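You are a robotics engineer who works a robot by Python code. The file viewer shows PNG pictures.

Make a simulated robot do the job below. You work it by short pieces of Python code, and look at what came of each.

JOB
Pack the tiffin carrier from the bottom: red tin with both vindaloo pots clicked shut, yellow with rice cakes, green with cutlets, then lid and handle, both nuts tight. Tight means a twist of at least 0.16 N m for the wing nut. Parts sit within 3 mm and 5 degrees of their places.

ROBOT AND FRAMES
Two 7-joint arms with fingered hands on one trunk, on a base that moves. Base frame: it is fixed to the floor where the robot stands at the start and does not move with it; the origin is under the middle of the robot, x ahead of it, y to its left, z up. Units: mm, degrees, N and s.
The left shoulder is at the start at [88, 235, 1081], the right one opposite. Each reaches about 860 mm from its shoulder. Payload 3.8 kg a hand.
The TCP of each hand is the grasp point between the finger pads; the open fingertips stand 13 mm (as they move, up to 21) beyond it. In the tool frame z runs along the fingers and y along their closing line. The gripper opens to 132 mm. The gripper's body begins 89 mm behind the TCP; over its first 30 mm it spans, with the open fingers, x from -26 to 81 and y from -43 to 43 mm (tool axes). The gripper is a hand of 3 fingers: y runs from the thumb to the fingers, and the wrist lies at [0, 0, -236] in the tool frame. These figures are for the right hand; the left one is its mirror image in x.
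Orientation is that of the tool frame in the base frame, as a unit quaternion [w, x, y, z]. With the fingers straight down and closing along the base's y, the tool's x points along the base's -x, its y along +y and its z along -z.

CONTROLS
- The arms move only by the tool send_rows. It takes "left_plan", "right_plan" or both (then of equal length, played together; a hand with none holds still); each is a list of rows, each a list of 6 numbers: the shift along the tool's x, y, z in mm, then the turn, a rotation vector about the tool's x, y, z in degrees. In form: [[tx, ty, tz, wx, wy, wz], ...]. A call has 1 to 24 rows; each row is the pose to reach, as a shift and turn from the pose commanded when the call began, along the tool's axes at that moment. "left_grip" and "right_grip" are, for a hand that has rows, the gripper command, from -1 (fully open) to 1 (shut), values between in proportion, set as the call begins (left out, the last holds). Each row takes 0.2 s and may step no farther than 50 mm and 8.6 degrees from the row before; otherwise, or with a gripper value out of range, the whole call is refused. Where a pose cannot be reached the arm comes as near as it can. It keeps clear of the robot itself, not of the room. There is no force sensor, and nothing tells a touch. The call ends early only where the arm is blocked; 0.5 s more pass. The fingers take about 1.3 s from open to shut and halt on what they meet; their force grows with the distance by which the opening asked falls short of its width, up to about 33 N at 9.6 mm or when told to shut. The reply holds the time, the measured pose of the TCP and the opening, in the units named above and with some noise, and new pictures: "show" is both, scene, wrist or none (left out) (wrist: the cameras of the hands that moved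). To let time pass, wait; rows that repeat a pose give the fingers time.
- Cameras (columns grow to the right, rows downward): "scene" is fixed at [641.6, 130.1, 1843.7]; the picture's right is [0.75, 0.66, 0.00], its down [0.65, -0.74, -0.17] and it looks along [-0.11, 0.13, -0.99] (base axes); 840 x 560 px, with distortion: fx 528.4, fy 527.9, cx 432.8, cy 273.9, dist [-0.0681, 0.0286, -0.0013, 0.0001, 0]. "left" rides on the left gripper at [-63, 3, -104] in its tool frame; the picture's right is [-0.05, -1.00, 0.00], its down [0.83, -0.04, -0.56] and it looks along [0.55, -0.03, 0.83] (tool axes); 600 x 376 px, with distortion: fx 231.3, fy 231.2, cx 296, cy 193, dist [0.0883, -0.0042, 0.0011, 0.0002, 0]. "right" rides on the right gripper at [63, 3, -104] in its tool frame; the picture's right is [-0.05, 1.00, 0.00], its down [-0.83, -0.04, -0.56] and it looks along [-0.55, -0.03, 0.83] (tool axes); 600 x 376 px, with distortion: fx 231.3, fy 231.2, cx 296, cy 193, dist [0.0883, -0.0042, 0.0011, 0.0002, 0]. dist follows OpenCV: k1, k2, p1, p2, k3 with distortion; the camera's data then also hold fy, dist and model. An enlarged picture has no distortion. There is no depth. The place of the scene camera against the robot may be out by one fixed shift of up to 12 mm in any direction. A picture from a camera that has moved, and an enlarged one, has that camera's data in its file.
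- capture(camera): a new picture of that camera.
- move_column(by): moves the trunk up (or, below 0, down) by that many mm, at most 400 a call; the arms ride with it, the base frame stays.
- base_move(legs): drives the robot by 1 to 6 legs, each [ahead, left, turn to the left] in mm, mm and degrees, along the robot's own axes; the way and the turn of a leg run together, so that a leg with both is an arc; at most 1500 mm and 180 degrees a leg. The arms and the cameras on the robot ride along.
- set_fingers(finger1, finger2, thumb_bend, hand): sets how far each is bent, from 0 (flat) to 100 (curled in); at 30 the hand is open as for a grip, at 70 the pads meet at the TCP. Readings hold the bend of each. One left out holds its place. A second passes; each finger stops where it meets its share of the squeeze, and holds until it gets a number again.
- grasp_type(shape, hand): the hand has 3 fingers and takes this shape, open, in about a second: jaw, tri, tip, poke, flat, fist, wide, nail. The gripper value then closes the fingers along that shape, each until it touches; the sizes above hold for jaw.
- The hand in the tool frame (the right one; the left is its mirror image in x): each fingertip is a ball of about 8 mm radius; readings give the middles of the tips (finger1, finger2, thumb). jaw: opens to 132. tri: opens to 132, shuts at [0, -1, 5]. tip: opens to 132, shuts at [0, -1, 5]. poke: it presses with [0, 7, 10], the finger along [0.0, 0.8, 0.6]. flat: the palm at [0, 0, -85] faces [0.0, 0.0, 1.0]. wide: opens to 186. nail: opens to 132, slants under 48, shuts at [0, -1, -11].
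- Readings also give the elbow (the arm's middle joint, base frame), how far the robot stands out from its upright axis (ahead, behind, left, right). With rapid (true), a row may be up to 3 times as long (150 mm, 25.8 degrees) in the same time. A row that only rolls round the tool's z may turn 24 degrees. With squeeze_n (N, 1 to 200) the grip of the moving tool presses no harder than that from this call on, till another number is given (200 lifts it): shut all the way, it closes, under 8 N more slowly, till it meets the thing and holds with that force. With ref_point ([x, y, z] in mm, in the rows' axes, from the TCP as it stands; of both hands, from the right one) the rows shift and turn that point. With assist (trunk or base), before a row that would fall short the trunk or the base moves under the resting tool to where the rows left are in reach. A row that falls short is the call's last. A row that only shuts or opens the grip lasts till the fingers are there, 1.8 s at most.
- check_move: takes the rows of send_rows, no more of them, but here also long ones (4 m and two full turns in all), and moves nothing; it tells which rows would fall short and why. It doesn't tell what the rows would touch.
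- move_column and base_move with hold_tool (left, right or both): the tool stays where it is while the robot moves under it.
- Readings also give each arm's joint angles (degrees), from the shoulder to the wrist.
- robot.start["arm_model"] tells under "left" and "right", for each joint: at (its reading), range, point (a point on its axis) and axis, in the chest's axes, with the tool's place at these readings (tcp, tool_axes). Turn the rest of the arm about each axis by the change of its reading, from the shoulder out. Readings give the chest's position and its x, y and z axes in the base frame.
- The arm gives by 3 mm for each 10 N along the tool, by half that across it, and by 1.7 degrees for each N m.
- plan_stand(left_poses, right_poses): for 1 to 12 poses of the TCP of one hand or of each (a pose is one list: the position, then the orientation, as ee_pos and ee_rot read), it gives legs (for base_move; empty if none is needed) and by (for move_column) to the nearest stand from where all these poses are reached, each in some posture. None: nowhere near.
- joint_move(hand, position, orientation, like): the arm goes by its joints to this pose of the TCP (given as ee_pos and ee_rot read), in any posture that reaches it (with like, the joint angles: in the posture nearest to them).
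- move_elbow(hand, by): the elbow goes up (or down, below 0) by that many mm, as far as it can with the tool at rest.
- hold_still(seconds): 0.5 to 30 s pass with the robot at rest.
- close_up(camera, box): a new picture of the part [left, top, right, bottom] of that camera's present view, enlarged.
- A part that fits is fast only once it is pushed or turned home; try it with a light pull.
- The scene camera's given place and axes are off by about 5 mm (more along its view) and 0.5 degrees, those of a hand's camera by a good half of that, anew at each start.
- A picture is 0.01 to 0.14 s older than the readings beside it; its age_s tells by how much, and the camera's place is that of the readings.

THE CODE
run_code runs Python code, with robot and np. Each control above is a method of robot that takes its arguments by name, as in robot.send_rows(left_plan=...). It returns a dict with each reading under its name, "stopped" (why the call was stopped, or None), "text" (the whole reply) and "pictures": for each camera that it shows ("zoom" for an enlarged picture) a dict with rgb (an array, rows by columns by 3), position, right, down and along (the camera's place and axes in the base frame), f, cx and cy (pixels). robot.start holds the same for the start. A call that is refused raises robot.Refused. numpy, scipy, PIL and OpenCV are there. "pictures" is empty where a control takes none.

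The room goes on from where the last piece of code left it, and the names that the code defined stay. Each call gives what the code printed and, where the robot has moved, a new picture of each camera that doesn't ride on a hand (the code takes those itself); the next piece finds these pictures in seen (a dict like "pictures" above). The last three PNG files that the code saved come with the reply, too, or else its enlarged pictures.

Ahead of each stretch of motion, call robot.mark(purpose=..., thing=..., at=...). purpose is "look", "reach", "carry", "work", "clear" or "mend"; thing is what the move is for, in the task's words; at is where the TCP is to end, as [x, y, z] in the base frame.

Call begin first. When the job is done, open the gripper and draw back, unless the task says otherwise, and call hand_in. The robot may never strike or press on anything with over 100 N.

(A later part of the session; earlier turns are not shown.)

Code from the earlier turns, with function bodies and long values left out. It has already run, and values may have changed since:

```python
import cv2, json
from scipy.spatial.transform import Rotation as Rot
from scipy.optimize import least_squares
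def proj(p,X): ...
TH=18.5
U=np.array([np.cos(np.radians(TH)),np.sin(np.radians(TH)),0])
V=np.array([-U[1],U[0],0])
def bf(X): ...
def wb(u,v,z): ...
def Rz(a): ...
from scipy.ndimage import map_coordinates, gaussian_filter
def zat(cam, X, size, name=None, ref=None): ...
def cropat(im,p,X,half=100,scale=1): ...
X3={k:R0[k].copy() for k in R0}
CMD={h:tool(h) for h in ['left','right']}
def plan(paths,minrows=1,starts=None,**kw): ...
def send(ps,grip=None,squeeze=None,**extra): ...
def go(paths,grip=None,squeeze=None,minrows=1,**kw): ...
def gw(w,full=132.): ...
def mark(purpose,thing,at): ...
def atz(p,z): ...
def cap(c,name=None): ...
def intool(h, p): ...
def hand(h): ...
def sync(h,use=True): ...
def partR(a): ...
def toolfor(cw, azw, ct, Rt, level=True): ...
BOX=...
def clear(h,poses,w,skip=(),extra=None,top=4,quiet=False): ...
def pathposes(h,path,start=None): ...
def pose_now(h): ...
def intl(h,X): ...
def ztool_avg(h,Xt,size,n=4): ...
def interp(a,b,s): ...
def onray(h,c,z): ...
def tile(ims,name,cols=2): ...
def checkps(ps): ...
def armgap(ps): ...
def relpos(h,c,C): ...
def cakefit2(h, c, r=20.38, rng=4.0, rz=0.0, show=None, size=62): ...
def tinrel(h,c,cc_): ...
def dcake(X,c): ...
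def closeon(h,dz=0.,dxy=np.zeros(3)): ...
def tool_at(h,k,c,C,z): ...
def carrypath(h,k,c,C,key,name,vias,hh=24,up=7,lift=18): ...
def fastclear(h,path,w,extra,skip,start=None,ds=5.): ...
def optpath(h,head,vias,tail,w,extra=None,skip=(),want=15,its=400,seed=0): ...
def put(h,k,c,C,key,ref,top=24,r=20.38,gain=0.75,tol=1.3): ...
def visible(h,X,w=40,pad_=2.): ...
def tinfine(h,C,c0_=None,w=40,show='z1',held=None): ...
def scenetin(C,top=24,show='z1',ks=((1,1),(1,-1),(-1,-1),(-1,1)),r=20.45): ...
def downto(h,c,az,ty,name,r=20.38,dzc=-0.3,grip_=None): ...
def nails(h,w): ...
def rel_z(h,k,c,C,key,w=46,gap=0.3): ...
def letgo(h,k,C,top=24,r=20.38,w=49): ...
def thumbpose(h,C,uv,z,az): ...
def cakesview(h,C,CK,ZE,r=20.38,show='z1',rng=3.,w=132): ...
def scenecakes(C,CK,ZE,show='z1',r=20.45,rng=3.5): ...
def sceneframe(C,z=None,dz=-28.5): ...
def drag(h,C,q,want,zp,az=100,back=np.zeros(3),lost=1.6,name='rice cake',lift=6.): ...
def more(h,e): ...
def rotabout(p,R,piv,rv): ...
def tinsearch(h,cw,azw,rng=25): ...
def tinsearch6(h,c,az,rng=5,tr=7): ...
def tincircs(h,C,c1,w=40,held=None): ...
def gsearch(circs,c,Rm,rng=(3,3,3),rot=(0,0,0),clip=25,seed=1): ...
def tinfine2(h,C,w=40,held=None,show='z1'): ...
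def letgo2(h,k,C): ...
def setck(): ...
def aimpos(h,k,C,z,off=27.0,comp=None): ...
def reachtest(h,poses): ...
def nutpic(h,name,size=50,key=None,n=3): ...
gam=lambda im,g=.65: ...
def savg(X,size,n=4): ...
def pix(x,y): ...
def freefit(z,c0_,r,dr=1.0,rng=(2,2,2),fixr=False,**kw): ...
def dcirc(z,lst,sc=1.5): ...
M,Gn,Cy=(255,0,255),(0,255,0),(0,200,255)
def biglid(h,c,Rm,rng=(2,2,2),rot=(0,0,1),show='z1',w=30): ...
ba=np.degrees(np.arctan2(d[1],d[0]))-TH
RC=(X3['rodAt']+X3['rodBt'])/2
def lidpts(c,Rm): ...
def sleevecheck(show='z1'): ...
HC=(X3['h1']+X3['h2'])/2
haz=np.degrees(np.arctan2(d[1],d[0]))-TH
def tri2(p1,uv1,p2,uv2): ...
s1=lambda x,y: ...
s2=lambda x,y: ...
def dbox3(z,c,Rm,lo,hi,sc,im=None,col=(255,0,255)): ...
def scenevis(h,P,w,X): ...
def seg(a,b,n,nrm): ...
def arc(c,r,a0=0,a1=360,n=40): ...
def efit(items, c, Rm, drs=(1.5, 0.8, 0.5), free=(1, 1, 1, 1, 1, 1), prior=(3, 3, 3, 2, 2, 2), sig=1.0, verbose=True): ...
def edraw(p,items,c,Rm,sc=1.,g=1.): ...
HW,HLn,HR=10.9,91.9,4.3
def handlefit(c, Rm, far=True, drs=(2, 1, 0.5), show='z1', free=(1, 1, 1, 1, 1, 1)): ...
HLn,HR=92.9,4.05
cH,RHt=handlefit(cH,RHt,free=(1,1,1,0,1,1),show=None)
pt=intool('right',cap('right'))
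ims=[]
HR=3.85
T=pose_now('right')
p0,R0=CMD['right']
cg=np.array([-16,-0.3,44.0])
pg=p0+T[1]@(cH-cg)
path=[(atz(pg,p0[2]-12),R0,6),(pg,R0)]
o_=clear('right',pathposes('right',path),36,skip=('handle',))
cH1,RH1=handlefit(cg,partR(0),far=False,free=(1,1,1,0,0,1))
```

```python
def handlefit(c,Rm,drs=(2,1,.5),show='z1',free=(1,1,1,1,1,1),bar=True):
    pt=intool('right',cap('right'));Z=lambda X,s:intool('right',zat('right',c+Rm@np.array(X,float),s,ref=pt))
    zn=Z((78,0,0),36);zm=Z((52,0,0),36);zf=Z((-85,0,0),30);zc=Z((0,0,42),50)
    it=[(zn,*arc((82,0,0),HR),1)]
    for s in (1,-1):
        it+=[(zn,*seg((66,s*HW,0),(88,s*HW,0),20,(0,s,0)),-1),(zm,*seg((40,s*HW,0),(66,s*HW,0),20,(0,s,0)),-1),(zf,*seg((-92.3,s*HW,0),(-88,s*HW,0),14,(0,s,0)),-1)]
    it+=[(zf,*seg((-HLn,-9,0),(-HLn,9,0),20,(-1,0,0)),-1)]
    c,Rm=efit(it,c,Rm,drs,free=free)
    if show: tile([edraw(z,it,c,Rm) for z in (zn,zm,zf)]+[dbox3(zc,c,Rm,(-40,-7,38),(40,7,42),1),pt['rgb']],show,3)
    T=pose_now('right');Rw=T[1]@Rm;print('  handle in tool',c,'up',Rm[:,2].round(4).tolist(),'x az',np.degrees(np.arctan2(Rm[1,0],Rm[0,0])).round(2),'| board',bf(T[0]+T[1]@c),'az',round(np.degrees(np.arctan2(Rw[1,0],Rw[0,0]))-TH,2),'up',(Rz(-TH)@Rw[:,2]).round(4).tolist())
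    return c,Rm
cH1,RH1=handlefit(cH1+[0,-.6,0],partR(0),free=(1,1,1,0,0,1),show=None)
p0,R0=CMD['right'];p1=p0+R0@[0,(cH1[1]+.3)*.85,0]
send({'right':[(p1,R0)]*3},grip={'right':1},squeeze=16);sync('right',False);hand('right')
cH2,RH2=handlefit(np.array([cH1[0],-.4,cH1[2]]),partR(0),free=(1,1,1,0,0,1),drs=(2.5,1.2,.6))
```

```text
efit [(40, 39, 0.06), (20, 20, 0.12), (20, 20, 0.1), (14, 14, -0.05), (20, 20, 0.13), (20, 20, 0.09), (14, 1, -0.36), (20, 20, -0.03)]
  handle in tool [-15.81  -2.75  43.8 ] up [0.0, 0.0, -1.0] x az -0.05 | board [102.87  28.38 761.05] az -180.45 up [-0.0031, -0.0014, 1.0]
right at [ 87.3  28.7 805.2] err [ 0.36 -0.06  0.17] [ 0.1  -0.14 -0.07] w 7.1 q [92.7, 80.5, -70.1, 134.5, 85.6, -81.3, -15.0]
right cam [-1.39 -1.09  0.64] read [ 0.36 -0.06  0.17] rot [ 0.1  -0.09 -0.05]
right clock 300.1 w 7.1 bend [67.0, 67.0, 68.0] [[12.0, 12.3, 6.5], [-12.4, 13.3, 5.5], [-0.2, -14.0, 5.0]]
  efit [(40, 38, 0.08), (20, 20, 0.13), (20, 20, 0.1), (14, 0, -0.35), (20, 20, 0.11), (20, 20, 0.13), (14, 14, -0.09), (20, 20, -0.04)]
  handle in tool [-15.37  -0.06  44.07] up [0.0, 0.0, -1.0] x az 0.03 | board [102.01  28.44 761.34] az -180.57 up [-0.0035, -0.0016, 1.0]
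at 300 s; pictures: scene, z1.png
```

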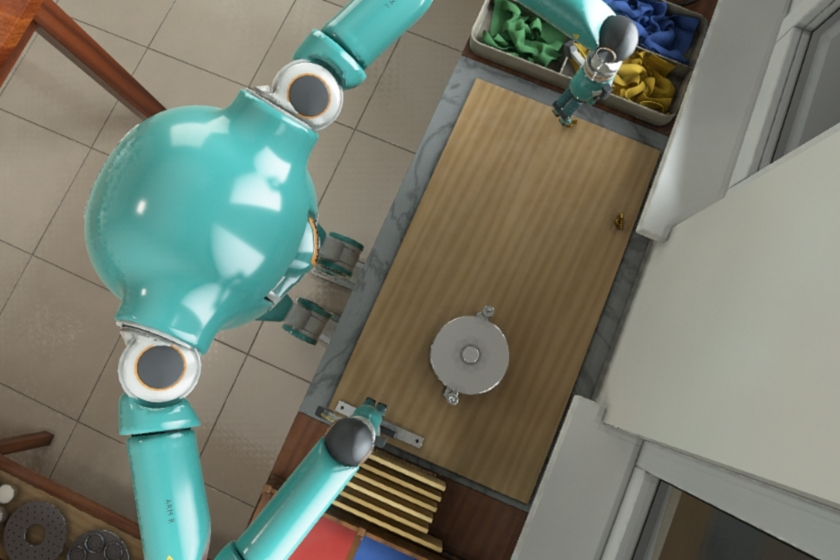

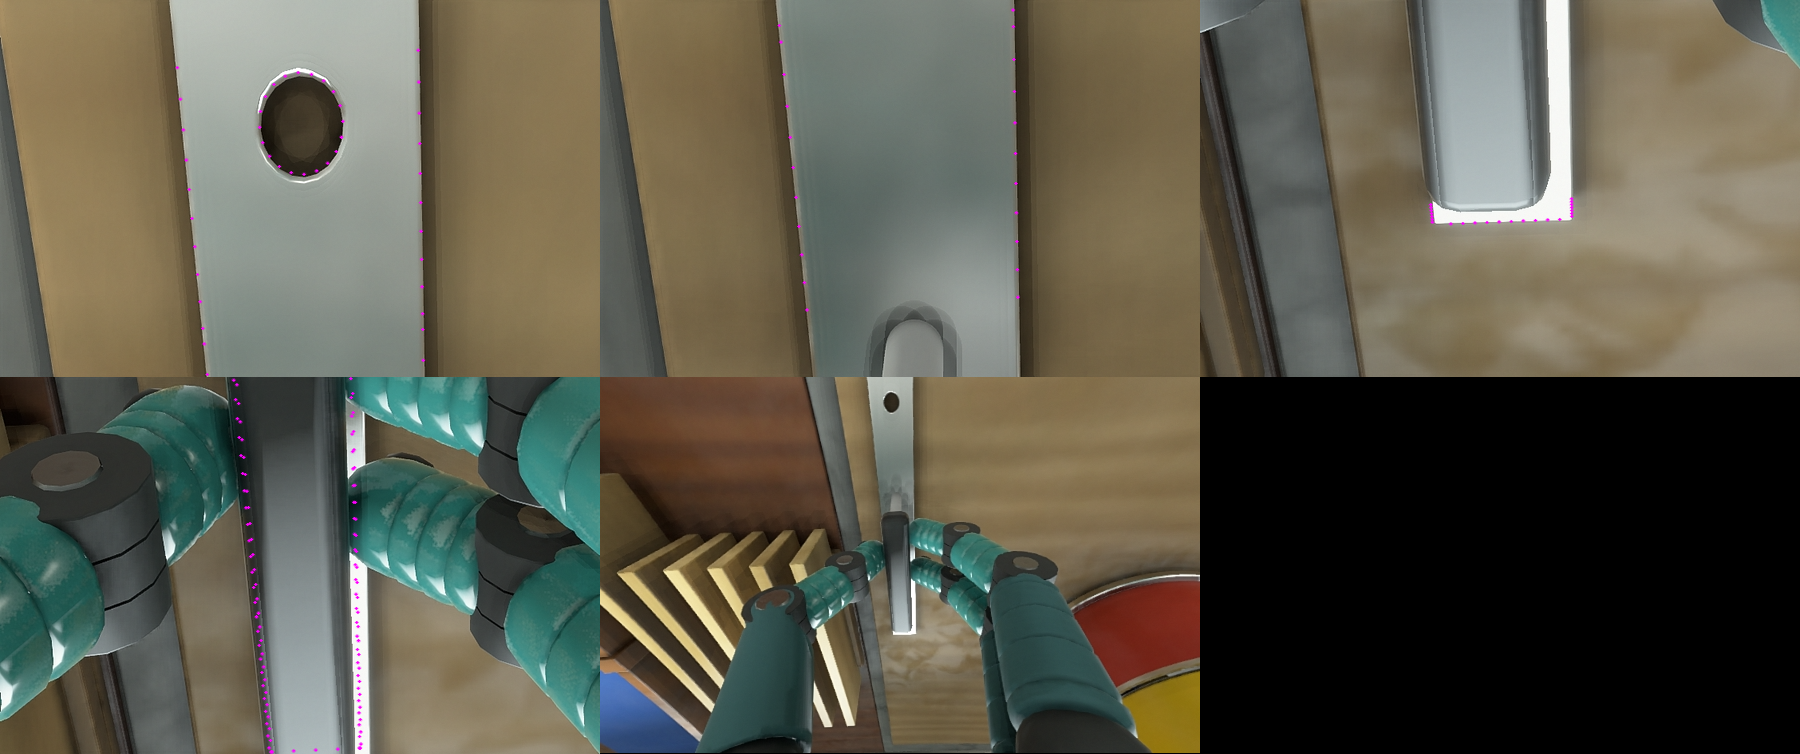

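```python
BOX.pop('handle')
def hpts(c,Rm):
    P=np.array([[x,y,-1.5,2] for x in np.linspace(-91,91,40) for y in (-9,9)]);return np.c_[c+P[:,:3]@Rm.T,P[:,3]]
ex=hpts(cH2,RH2)
ph,Rh=toolfor(atz(RC,940.8+3+12),ba+180,cH2,RH2);print(bf(ph))
p0,R0=CMD['right']
path=optpath('right',[(p0+[0,0,40]+3*V,R0,15)],[[105,70,960,.45,50]],[(ph+[0,0,10]-12*U-14*V,Rh,20),(ph,Rh)],14,ex,its=300)
o_=clear('right',pathposes('right',path),14,extra=ex,skip=('board',),top=5)
ps=plan({'right':path},v=30);print(checkps(ps));print([bf(p).round().tolist() for p,R in ps['right']])
```

```text
[210.18 206.35 999.87]
vias [[95.3, 86.6, 954.9, 1.0, 50.0]] clear along [12, 14, 15, 19, 26, 37, 30, 23, 16, 15, 16, 16, 15, 15, 16, 21, 27, 32, 28, 21, 18, 17, 13]
  clear right [('rack2', 12.4), ('rodAt', 12.7), ('rodBt', 12.7), ('lid', 14.6), ('gr', 14.7)]
20 rows; every row is in reach
True
[[87.0, 30.0, 817.0], [87.0, 32.0, 840.0], [88.0, 37.0, 856.0], [89.0, 42.0, 865.0], [89.0, 47.0, 875.0], [90.0, 51.0, 884.0], [91.0, 56.0, 894.0], [91.0, 61.0, 903.0], [92.0, 65.0, 912.0], [93.0, 71.0, 922.0], [96.0, 77.0, 932.0], [100.0, 86.0, 944.0], [109.0, 99.0, 958.0], [126.0, 118.0, 971.0], [145.0, 138.0, 982.0], [164.0, 157.0, 992.0], [181.0, 175.0, 1001.0], [195.0, 189.0, 1006.0], [205.0, 200.0, 1003.0], [210.0, 206.0, 1000.0]]
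at 300 s; pictures: scene
```

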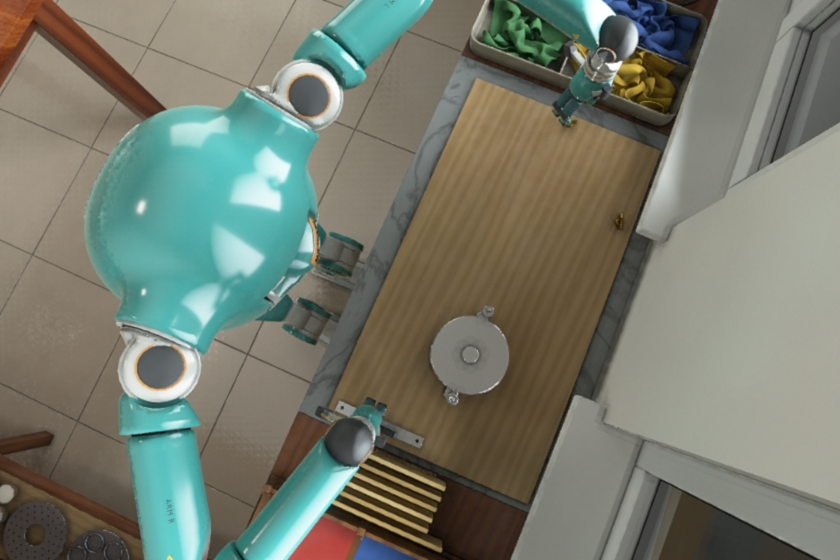

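```python
path=[(p0+[0,0,40]+3*V,R0,15),(wb(95,62,990),interp((p0,R0),(ph,Rh),.55)[1],55),(ph+[0,0,14]-14*U-18*V,Rh,20),(ph,Rh)]
o_=clear('right',pathposes('right',path)[:105],14,extra=ex,skip=('board',),top=5);assert o_[0][1]>10
ps=plan({'right':path},v=32);assert checkps(ps)
mark('carry','handle',ph);send(ps);sync('right');hand('right')
cH3,RH3=handlefit(cH2,RH2,drs=(3,1.5,.6),free=(1,1,1,0,1,1))
def holecheck(c,Rm,show='z2'):
    T=pose_now('right');hA=T[0]+T[1]@(c+Rm@[82,0,0]);hB=T[0]+T[1]@(c+Rm@[-82,0,0]);print('hand: A',bf(hA)-bf(X3['rodAt']),'B',bf(hB)-bf(X3['rodBt']))
    z=savg(hB,40,4);Rw=T[1]@Rm;it=[(z,*arc((-82,0,0),4.1),0),(z,*seg((-HLn,-9,0),(-HLn,9,0),20,(-1,0,0)),0)]+[(z,*seg((-91,s*11,0),(-72,s*11,0),20,(0,s,0)),0) for s in (1,-1)]
    cw,_=efit(it,T[0]+T[1]@c,Rw,(2.5,1.2,.6),free=(1,1,0,0,0,0));hBs=cw+Rw@[-82,0,0];print('scene: B',bf(hBs)-bf(X3['rodBt']))
    za=ztool_avg('right',c+Rm@[82,0,0],24,2)
    tile([cv2.resize(cropat(edraw(z,it,cw,Rw),z,hB,70),None,fx=4,fy=4,interpolation=cv2.INTER_CUBIC),cv2.resize(za['rgb'],None,fx=1.5,fy=1.5,interpolation=cv2.INTER_CUBIC)],show,2)
    return hBs-X3['rodBt'],za
eB,za=holecheck(cH3,RH3)
```

```text
clear right [('rack2', 12.4), ('rodBt', 14.3), ('rodAt', 14.4), ('rack', 16.8), ('lidE1', 19.0)]
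16 rows; every row is in reach
right at [208.9 206.7 996.9] err [-1.32 -0.04 -2.97] [ 0.03 -0.16  0.16] w 10.2 q [126.4, 46.1, -68.7, 90.9, 104.6, -101.1, -106.9]
right cam [-2.55 -0.17 -2.23] read [-1.32 -0.04 -2.97] rot [-0.02 -0.23  0.14]
right clock 303.8 w 10.2 bend [67.0, 67.0, 67.0] [[12.1, 12.3, 5.4], [-12.5, 13.5, 5.2], [-0.4, -12.6, 4.0]]
  efit [(40, 39, -0.07), (20, 20, 0.04), (20, 20, -0.01), (14, 14, -0.03), (20, 20, -0.01), (20, 20, 0.0), (13, 13, -0.01), (11, 11, 0.01)]
  handle in tool [-14.53  -0.99  42.43] up [-0.0309, 0.0001, -0.9995] x az -0.55 | board [210.58 221.05 956.38] az -89.42 up [-0.0038, 0.0325, 0.9995]
hand: A [ 1.34 -0.53 18.24] B [-0.71 -0.8  12.91]
  efit [(31, 11, -0.34), (20, 20, -0.05), (20, 20, 0.04), (19, 18, 0.07)]
scene: B [-1.15 -0.8  12.91]
at 304 s; pictures: scene, z1.png, z2.png
```

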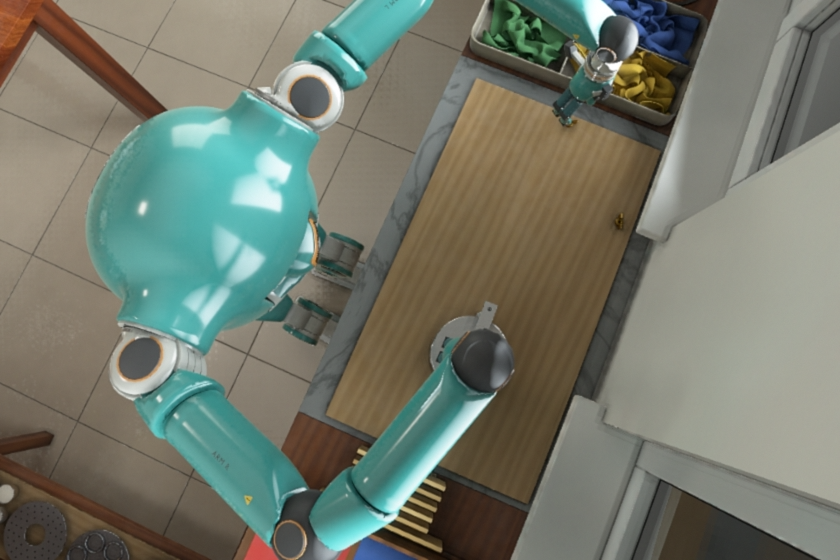

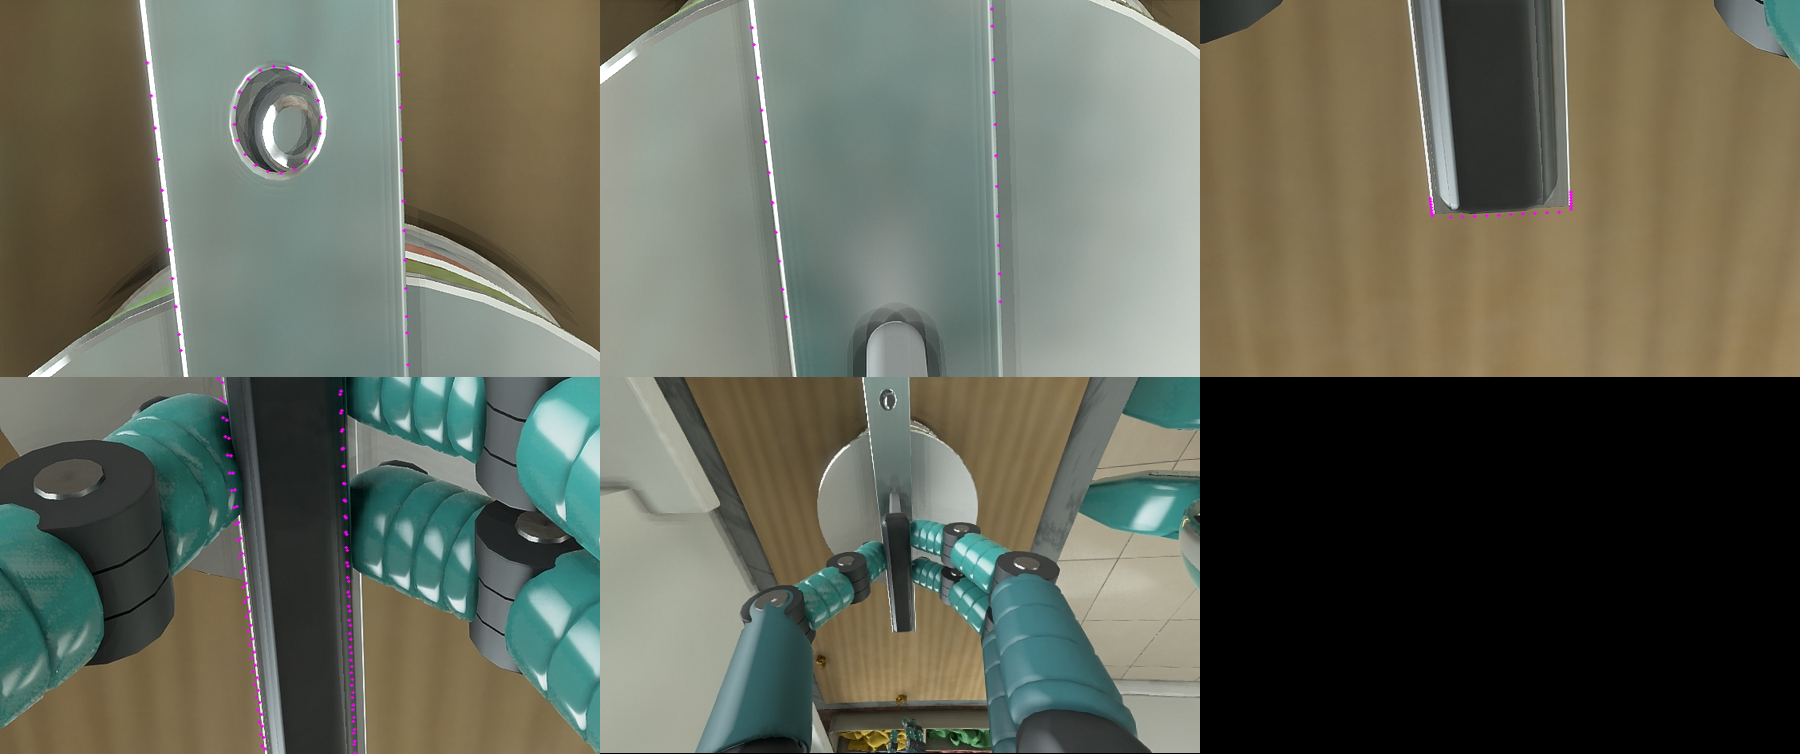

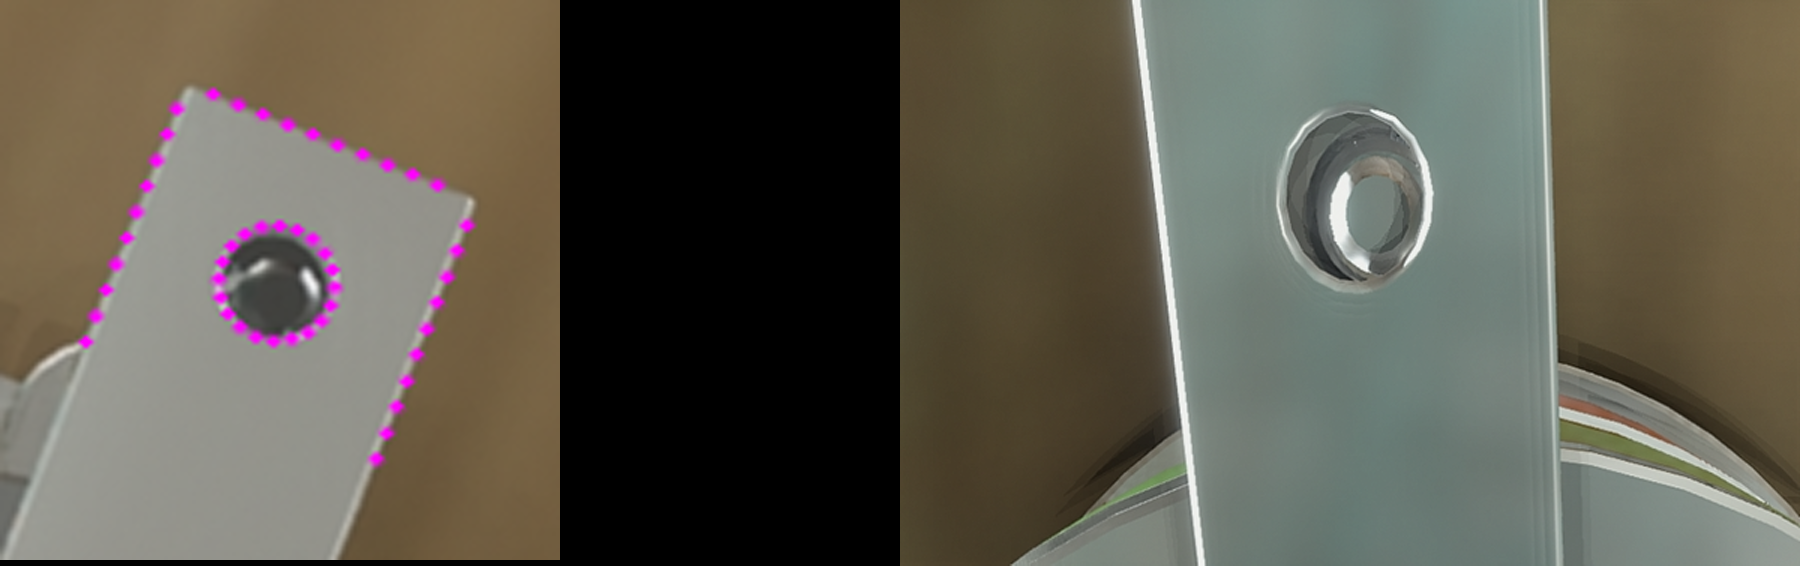

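```python
def holeA(ztcp,zA=43.2,show='z1',guess=None):
    za=ztool_avg('right',cH3+RH3@[82,0,0],24,3);R_=partR(0);hA=onray('right',cH3+RH3@[82,0,0],zA)
    it=[(za,*arc((0,0,0),4.3,n=60),0)];hA,_=efit(it,hA,R_,(.6,.35),free=(1,1,0,0,0,0))
    zr_=ztcp-940.8;rA=atz(hA,zr_) if guess is None else guess
    circs=[(za,(0,0,0),1.8,dict(n=40)),(za,(0,0,-1.2),3.0,dict(n=40))];rA,_=gsearch(circs,rA,R_,(2,2,0));d=pose_now('right')[1]@(hA-rA)
    print('A: hole-rod',np.array([d@U,d@V,d[2]]),'hole in tool',hA)
    tile([dcirc(za,[(hA,R_,4.3,M),(rA,R_,1.8,Gn),(rA+[0,0,1.2],R_,3.0,Cy)],2)],show,1);return np.array([d@U,d@V]),hA,rA
eA,hA,rA=holeA(997.3)
```

```text
efit [(39, 37, 0.0)]
  search [-0.47  0.82 -0.    0.    0.   -0.  ] -3.73
A: hole-rod [ 0.78 -0.44 13.3 ] hole in tool [67.5  -1.84 43.2 ]
at 304 s; pictures: z1.png
```

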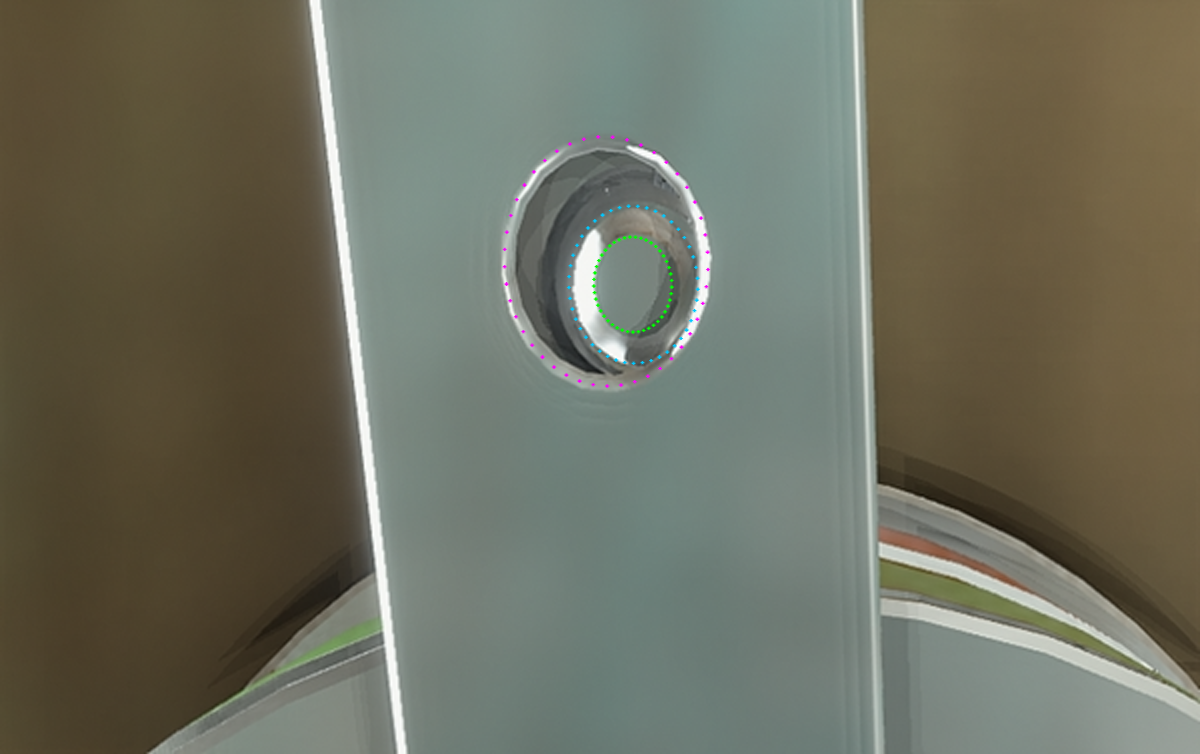

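```python
p0,R0=CMD['right'];ctr=p0+R0@[-14.5,-1,44];Rr_=Rz(-0.64);p1=ctr+Rr_@(p0-ctr)+0.13*U+0.4*V;R1=Rr_@R0
send({'right':[(p1+[0,0,-3],R1),(p1+[0,0,-6],R1)]});sync('right',False)
RHm=partR(-0.55)@Rot.from_rotvec(np.radians([0,-0.8,0])).as_matrix();cHm=hA-RHm@[82,0,0];print(cHm,cHm+RHm@[-82,0,0])
T=pose_now('right');print(bf(T[0]))
eB,za=holecheck(cHm,RHm);eA,hA,rA=holeA(T[0][2]-.3)
```

```text
right at [209.  205.4 991.6] err [-0.51 -1.67 -2.07] [-0.04 -0.2   0.19] w 10.2 q [125.7, 46.4, -68.9, 91.5, 104.2, -100.6, -106.3]
right cam [-0.35 -2.44 -1.67] read [-0.51 -1.67 -2.07] rot [-0.07 -0.2   0.19]
[-14.48  -1.05  44.34] [-96.47  -0.26  45.49]
[209.18 205.41 992.18]
hand: A [ 0.49 -1.86  8.36] B [ 0.02 -2.06  5.63]
  efit [(33, 9, -0.35), (20, 20, -0.01), (20, 20, 0.08), (19, 19, 0.08)]
scene: B [ 0.06 -2.36  5.63]
  efit [(52, 35, -0.01)]
  search [-0.88  0.84  0.   -0.   -0.   -0.  ] -3.12
A: hole-rod [ 0.81 -0.86  7.88] hole in tool [67.36 -1.77 43.2 ]
at 304 s; pictures: scene, z2.png, z1.png
```

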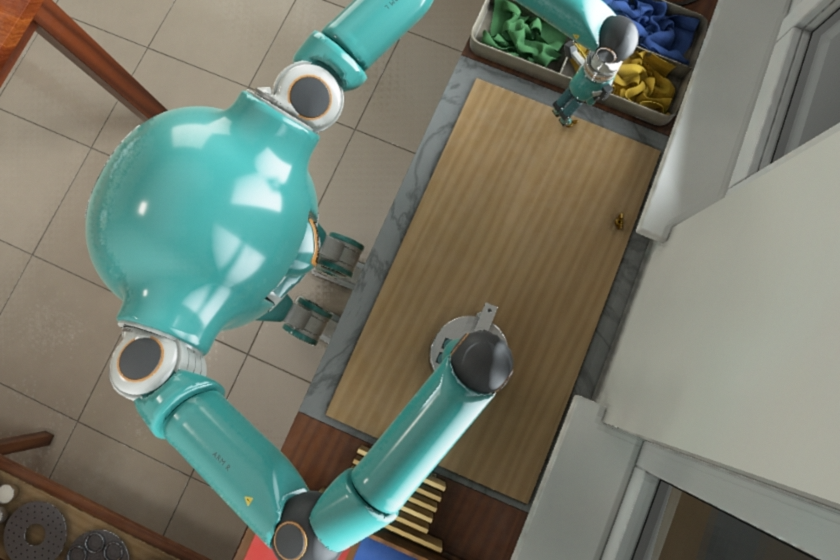

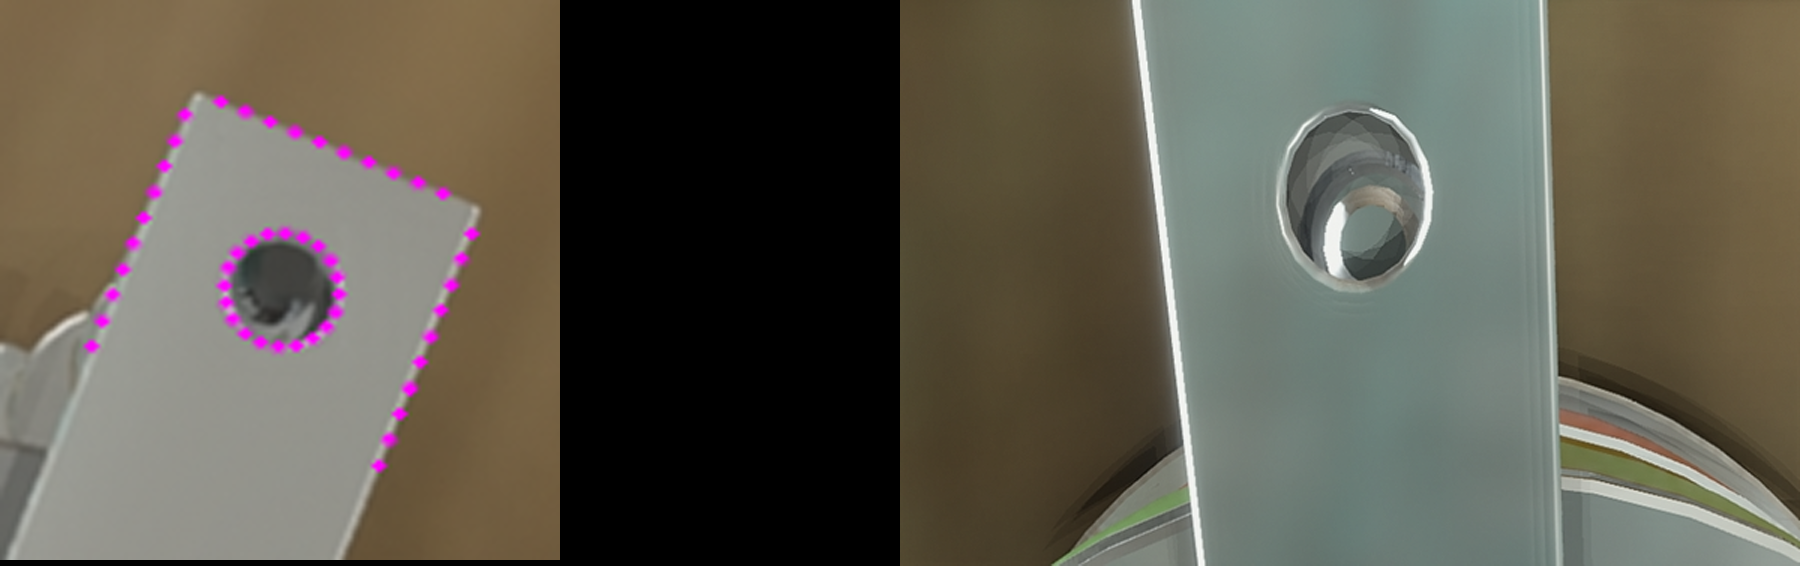

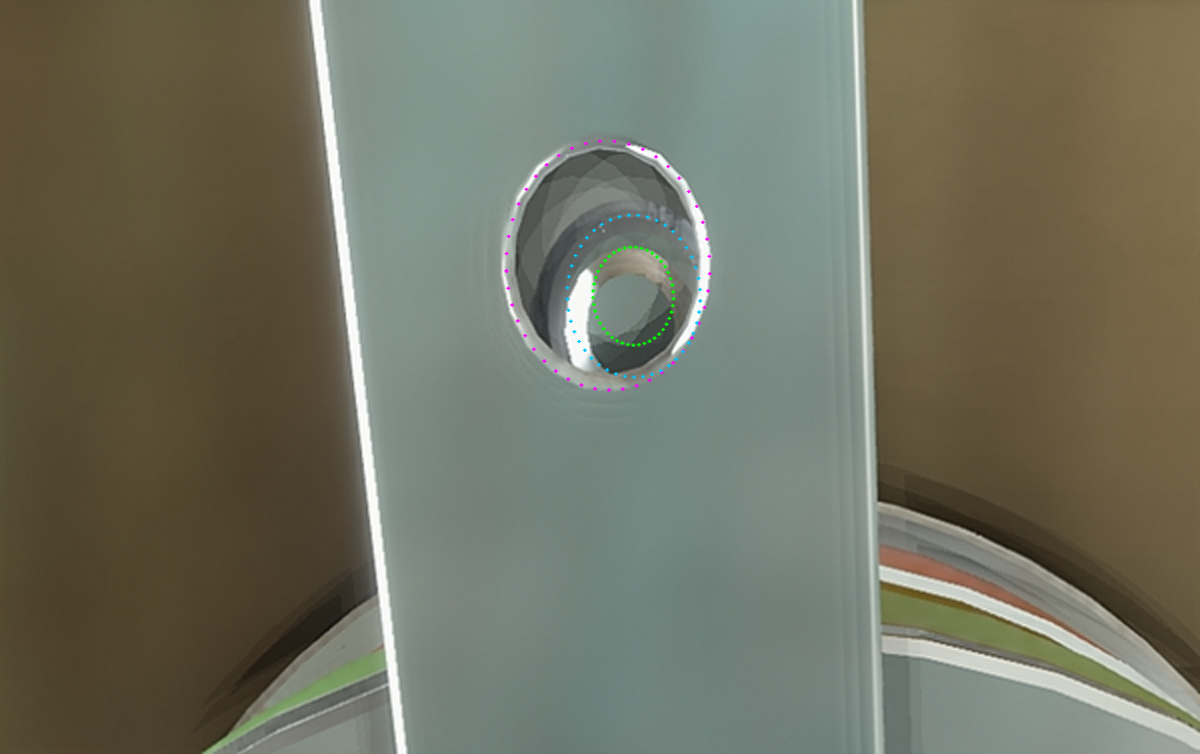

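```python
p0,R0=CMD['right'];p1=p0-0.3*U+1.4*V+[0,0,-1]
send({'right':[(p1,R0)]});sync('right',False)
T=pose_now('right');print(bf(T[0]))
eB,za=holecheck(cHm,RHm);eA,hA,rA=holeA(T[0][2]-.3)
```

```text
right at [208.8 207.2 990.6] err [-0.58 -1.31 -2.07] [-0.1  -0.29  0.19] w 10.2 q [125.7, 46.2, -68.9, 91.5, 104.2, -100.5, -106.1]
right cam [-1.47 -1.68 -1.04] read [-0.58 -1.31 -2.07] rot [-0.14 -0.26  0.19]
[208.57 207.39 991.43]
hand: A [-0.09  0.06  7.71] B [-0.56 -0.14  4.75]
  efit [(37, 18, -0.3), (20, 20, -0.01), (20, 20, 0.06), (19, 19, 0.08)]
scene: B [-0.68 -0.31  4.75]
  efit [(44, 37, -0.07)]
  search [ 0.18 -0.5  -0.    0.    0.   -0.  ] -3.14
A: hole-rod [-0.52  0.21  7.12] hole in tool [67.19 -1.45 43.2 ]
at 305 s; pictures: scene, z2.png, z1.png
```

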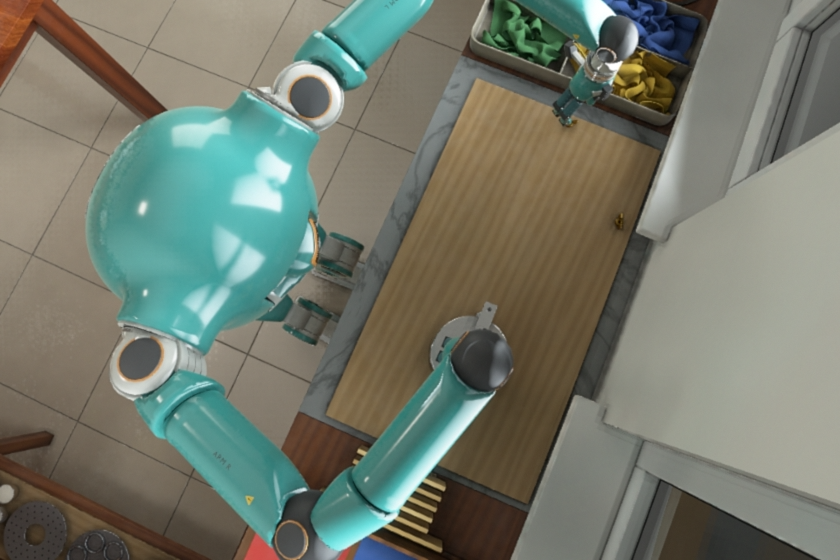

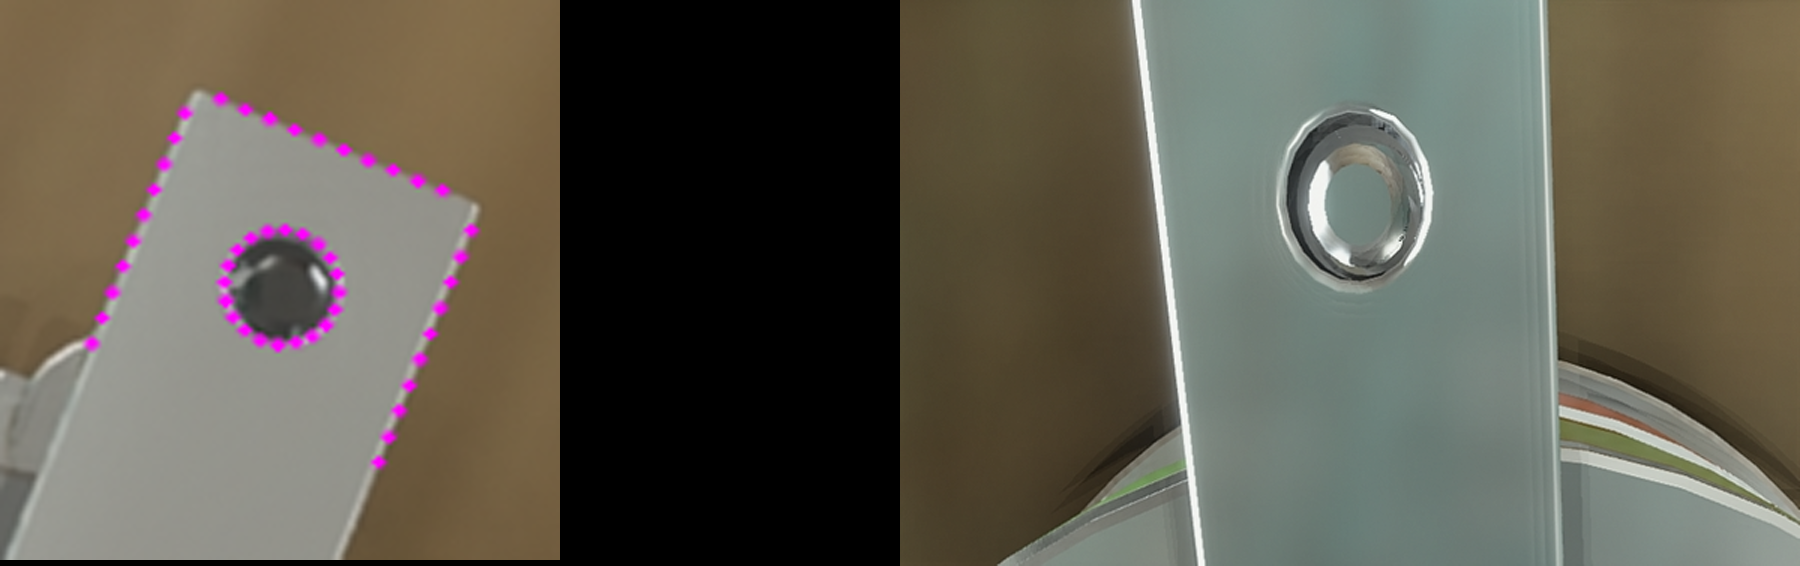

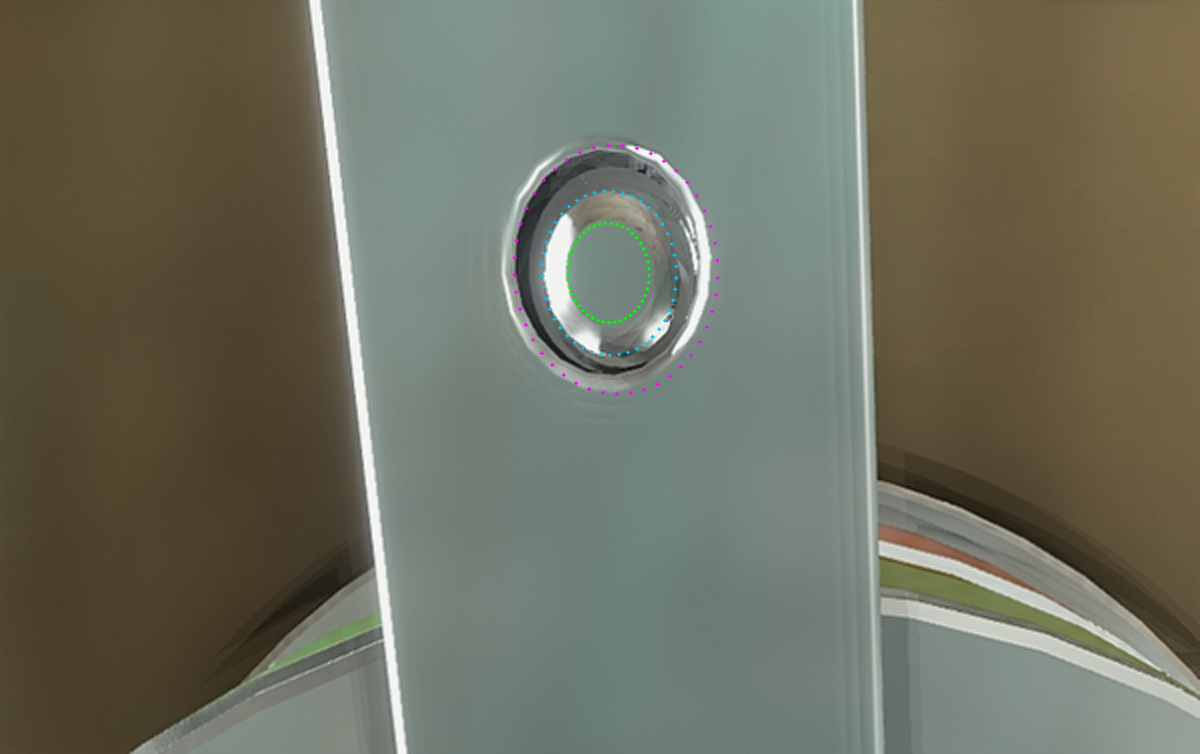

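```python
p0,R0=CMD['right'];d=0.1*U+0.9*V
send({'right':[(p0+d*min(1,zz/2.5)+[0,0,-zz],R0) for zz in (1.3,2.6,4.2,6,8)]});sync('right',False);hand('right')
T=pose_now('right');print(bf(T[0]))
cH4,RH4=handlefit(cHm,RHm,drs=(2,1,.5),free=(1,1,1,0,1,1),show='z1')
eB,za=holecheck(cHm,RHm)
```

```text
right at [209.6 208.3 983.1] err [ 0.11 -0.89 -1.57] [-0.1  -0.29  0.19] w 10.2 q [125.1, 46.0, -69.1, 91.8, 103.6, -100.0, -106.0]
right cam [-0.82  0.34 -1.15] read [ 0.11 -0.89 -1.57] rot [-0.1  -0.25  0.24]
right clock 306.2 w 10.2 bend [67.0, 67.0, 67.0] [[12.1, 12.3, 5.4], [-12.5, 13.5, 5.2], [-0.4, -12.6, 4.0]]
[209.49 209.04 983.58]
  efit [(39, 37, -0.1), (20, 20, 0.05), (20, 20, 0.01), (14, 14, -0.03), (20, 19, -0.02), (20, 20, -0.01), (12, 12, -0.02), (7, 7, 0.04)]
  handle in tool [-14.5   -0.99  42.38] up [-0.0323, 0.0003, -0.9995] x az -0.55 | board [210.79 223.39 941.16] az -89.93 up [-0.0045, 0.0357, 0.9994]
hand: A [ 0.89  1.75 -0.18] B [ 0.29  1.54 -3.03]
  efit [(38, 28, -0.18), (20, 20, -0.03), (20, 20, 0.09), (18, 17, 0.08)]
scene: B [ 0.23  0.59 -3.03]
at 306 s; pictures: scene, z1.png, z2.png
```

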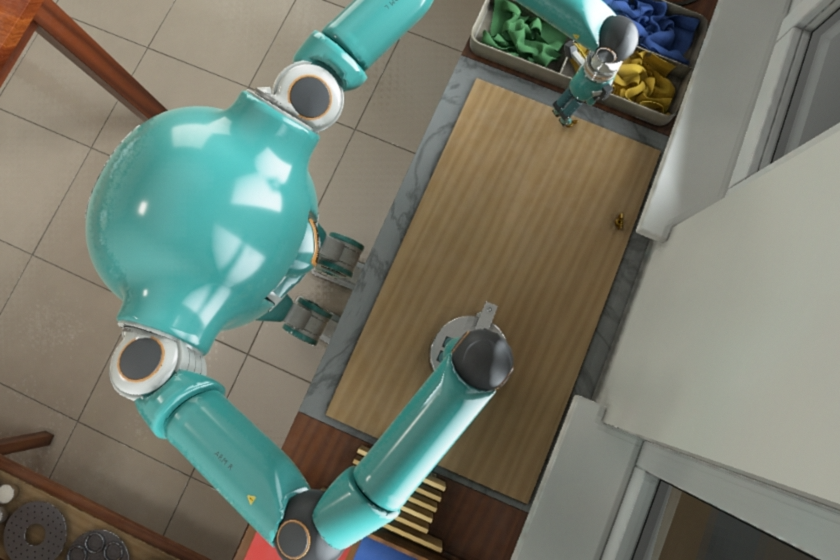

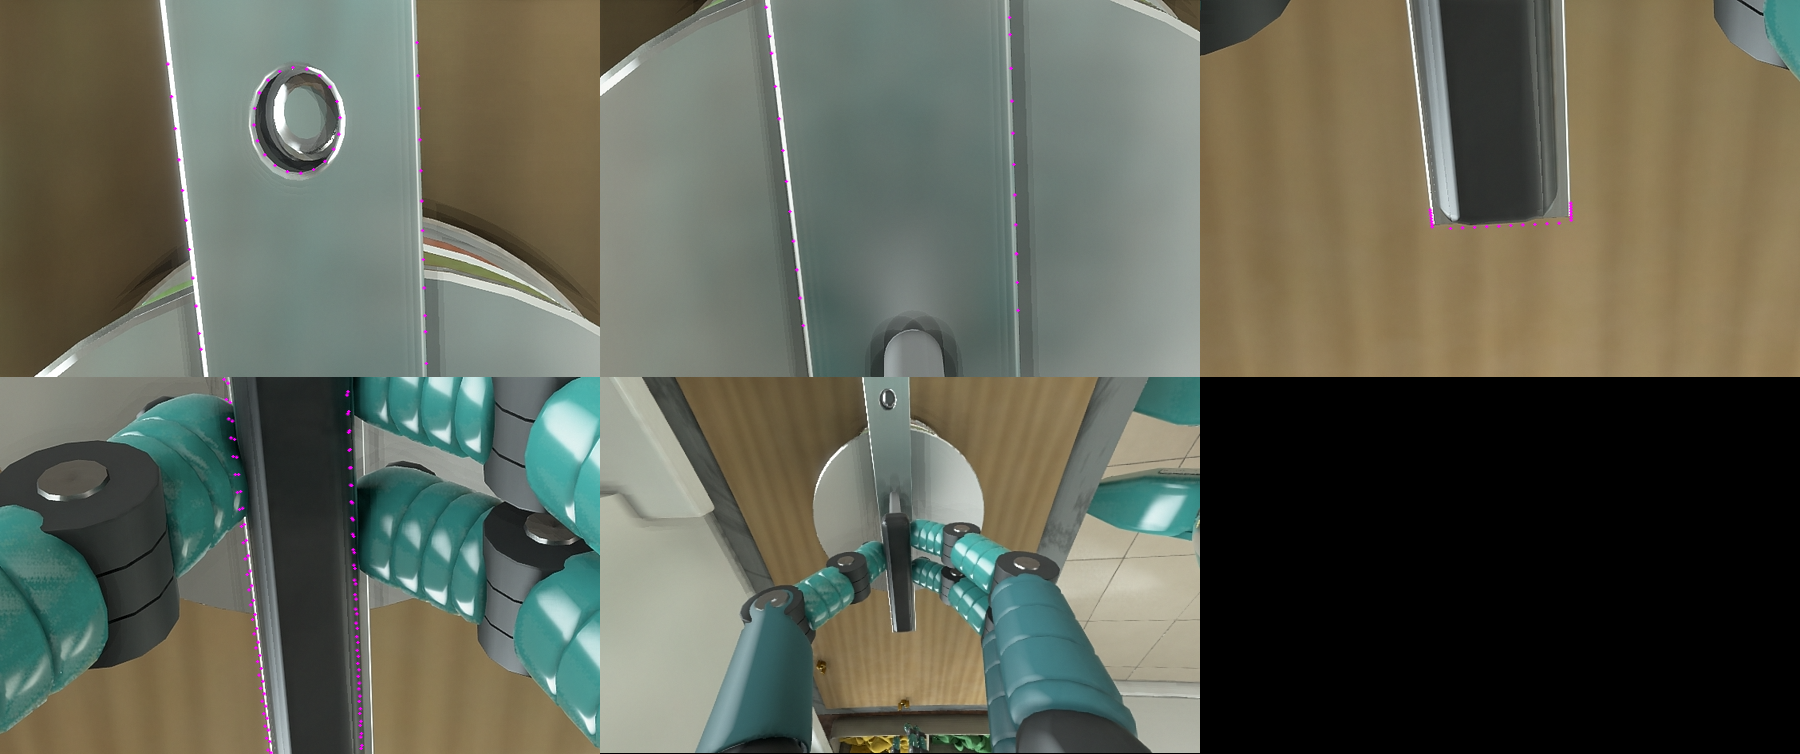

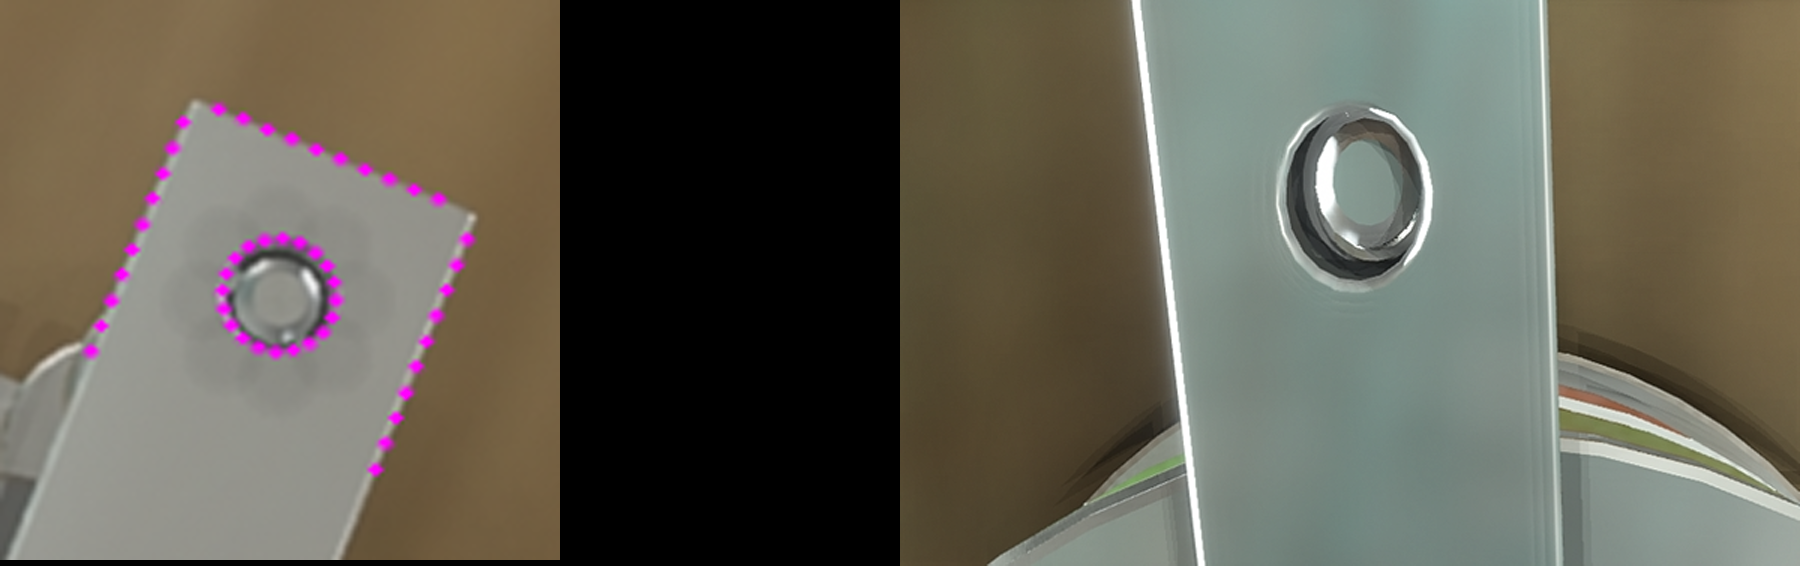

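```python
p0,R0=CMD['right'];d=-0.3*U-0.4*V
mark('carry','handle',p0+d+[0,0,-14.6])
send({'right':[(p0+d*min(1,zz/3)+[0,0,-zz],R0) for zz in (3,7,10.5,13,14.6)]});sync('right',False);hand('right')
T=pose_now('right');print(bf(T[0]))
cH4,RH4=handlefit(cHm,RHm,drs=(2,1,.5),free=(1,1,1,0,1,1),show='z1')
eB,za=holecheck(cHm,RHm)
```

```text
right at [209.2 207.  970.4] err [ 0.27 -1.82  0.33] [-0.01 -0.36  0.19] w 10.3 q [123.6, 45.9, -69.5, 92.9, 102.4, -98.9, -105.5]
right cam [ 0.03 -1.18  0.15] read [ 0.27 -1.82  0.33] rot [ 0.   -0.3   0.23]
right clock 307.5 w 10.3 bend [67.0, 67.0, 67.0] [[12.1, 12.3, 5.4], [-12.5, 13.5, 5.2], [-0.4, -12.6, 4.0]]
[209.26 207.59 970.26]
  efit [(36, 25, 0.18), (20, 20, 0.02), (20, 20, -0.01), (14, 14, 0.01), (20, 19, -0.05), (20, 20, 0.01), (14, 14, 0.02), (8, 4, -0.16)]
  handle in tool [-15.51  -0.71  41.86] up [-0.0037, 0.0, -1.0] x az -0.51 | board [210.35 223.01 928.38] az -89.97 up [-0.0058, 0.0058, 1.0]
hand: A [  0.7    0.35 -13.59] B [  0.14   0.15 -16.21]
  efit [(32, 19, -0.19), (20, 20, -0.02), (20, 20, 0.03), (20, 19, 0.2)]
scene: B [ -0.16   1.58 -16.21]
at 307 s; pictures: scene, z1.png, z2.png
```

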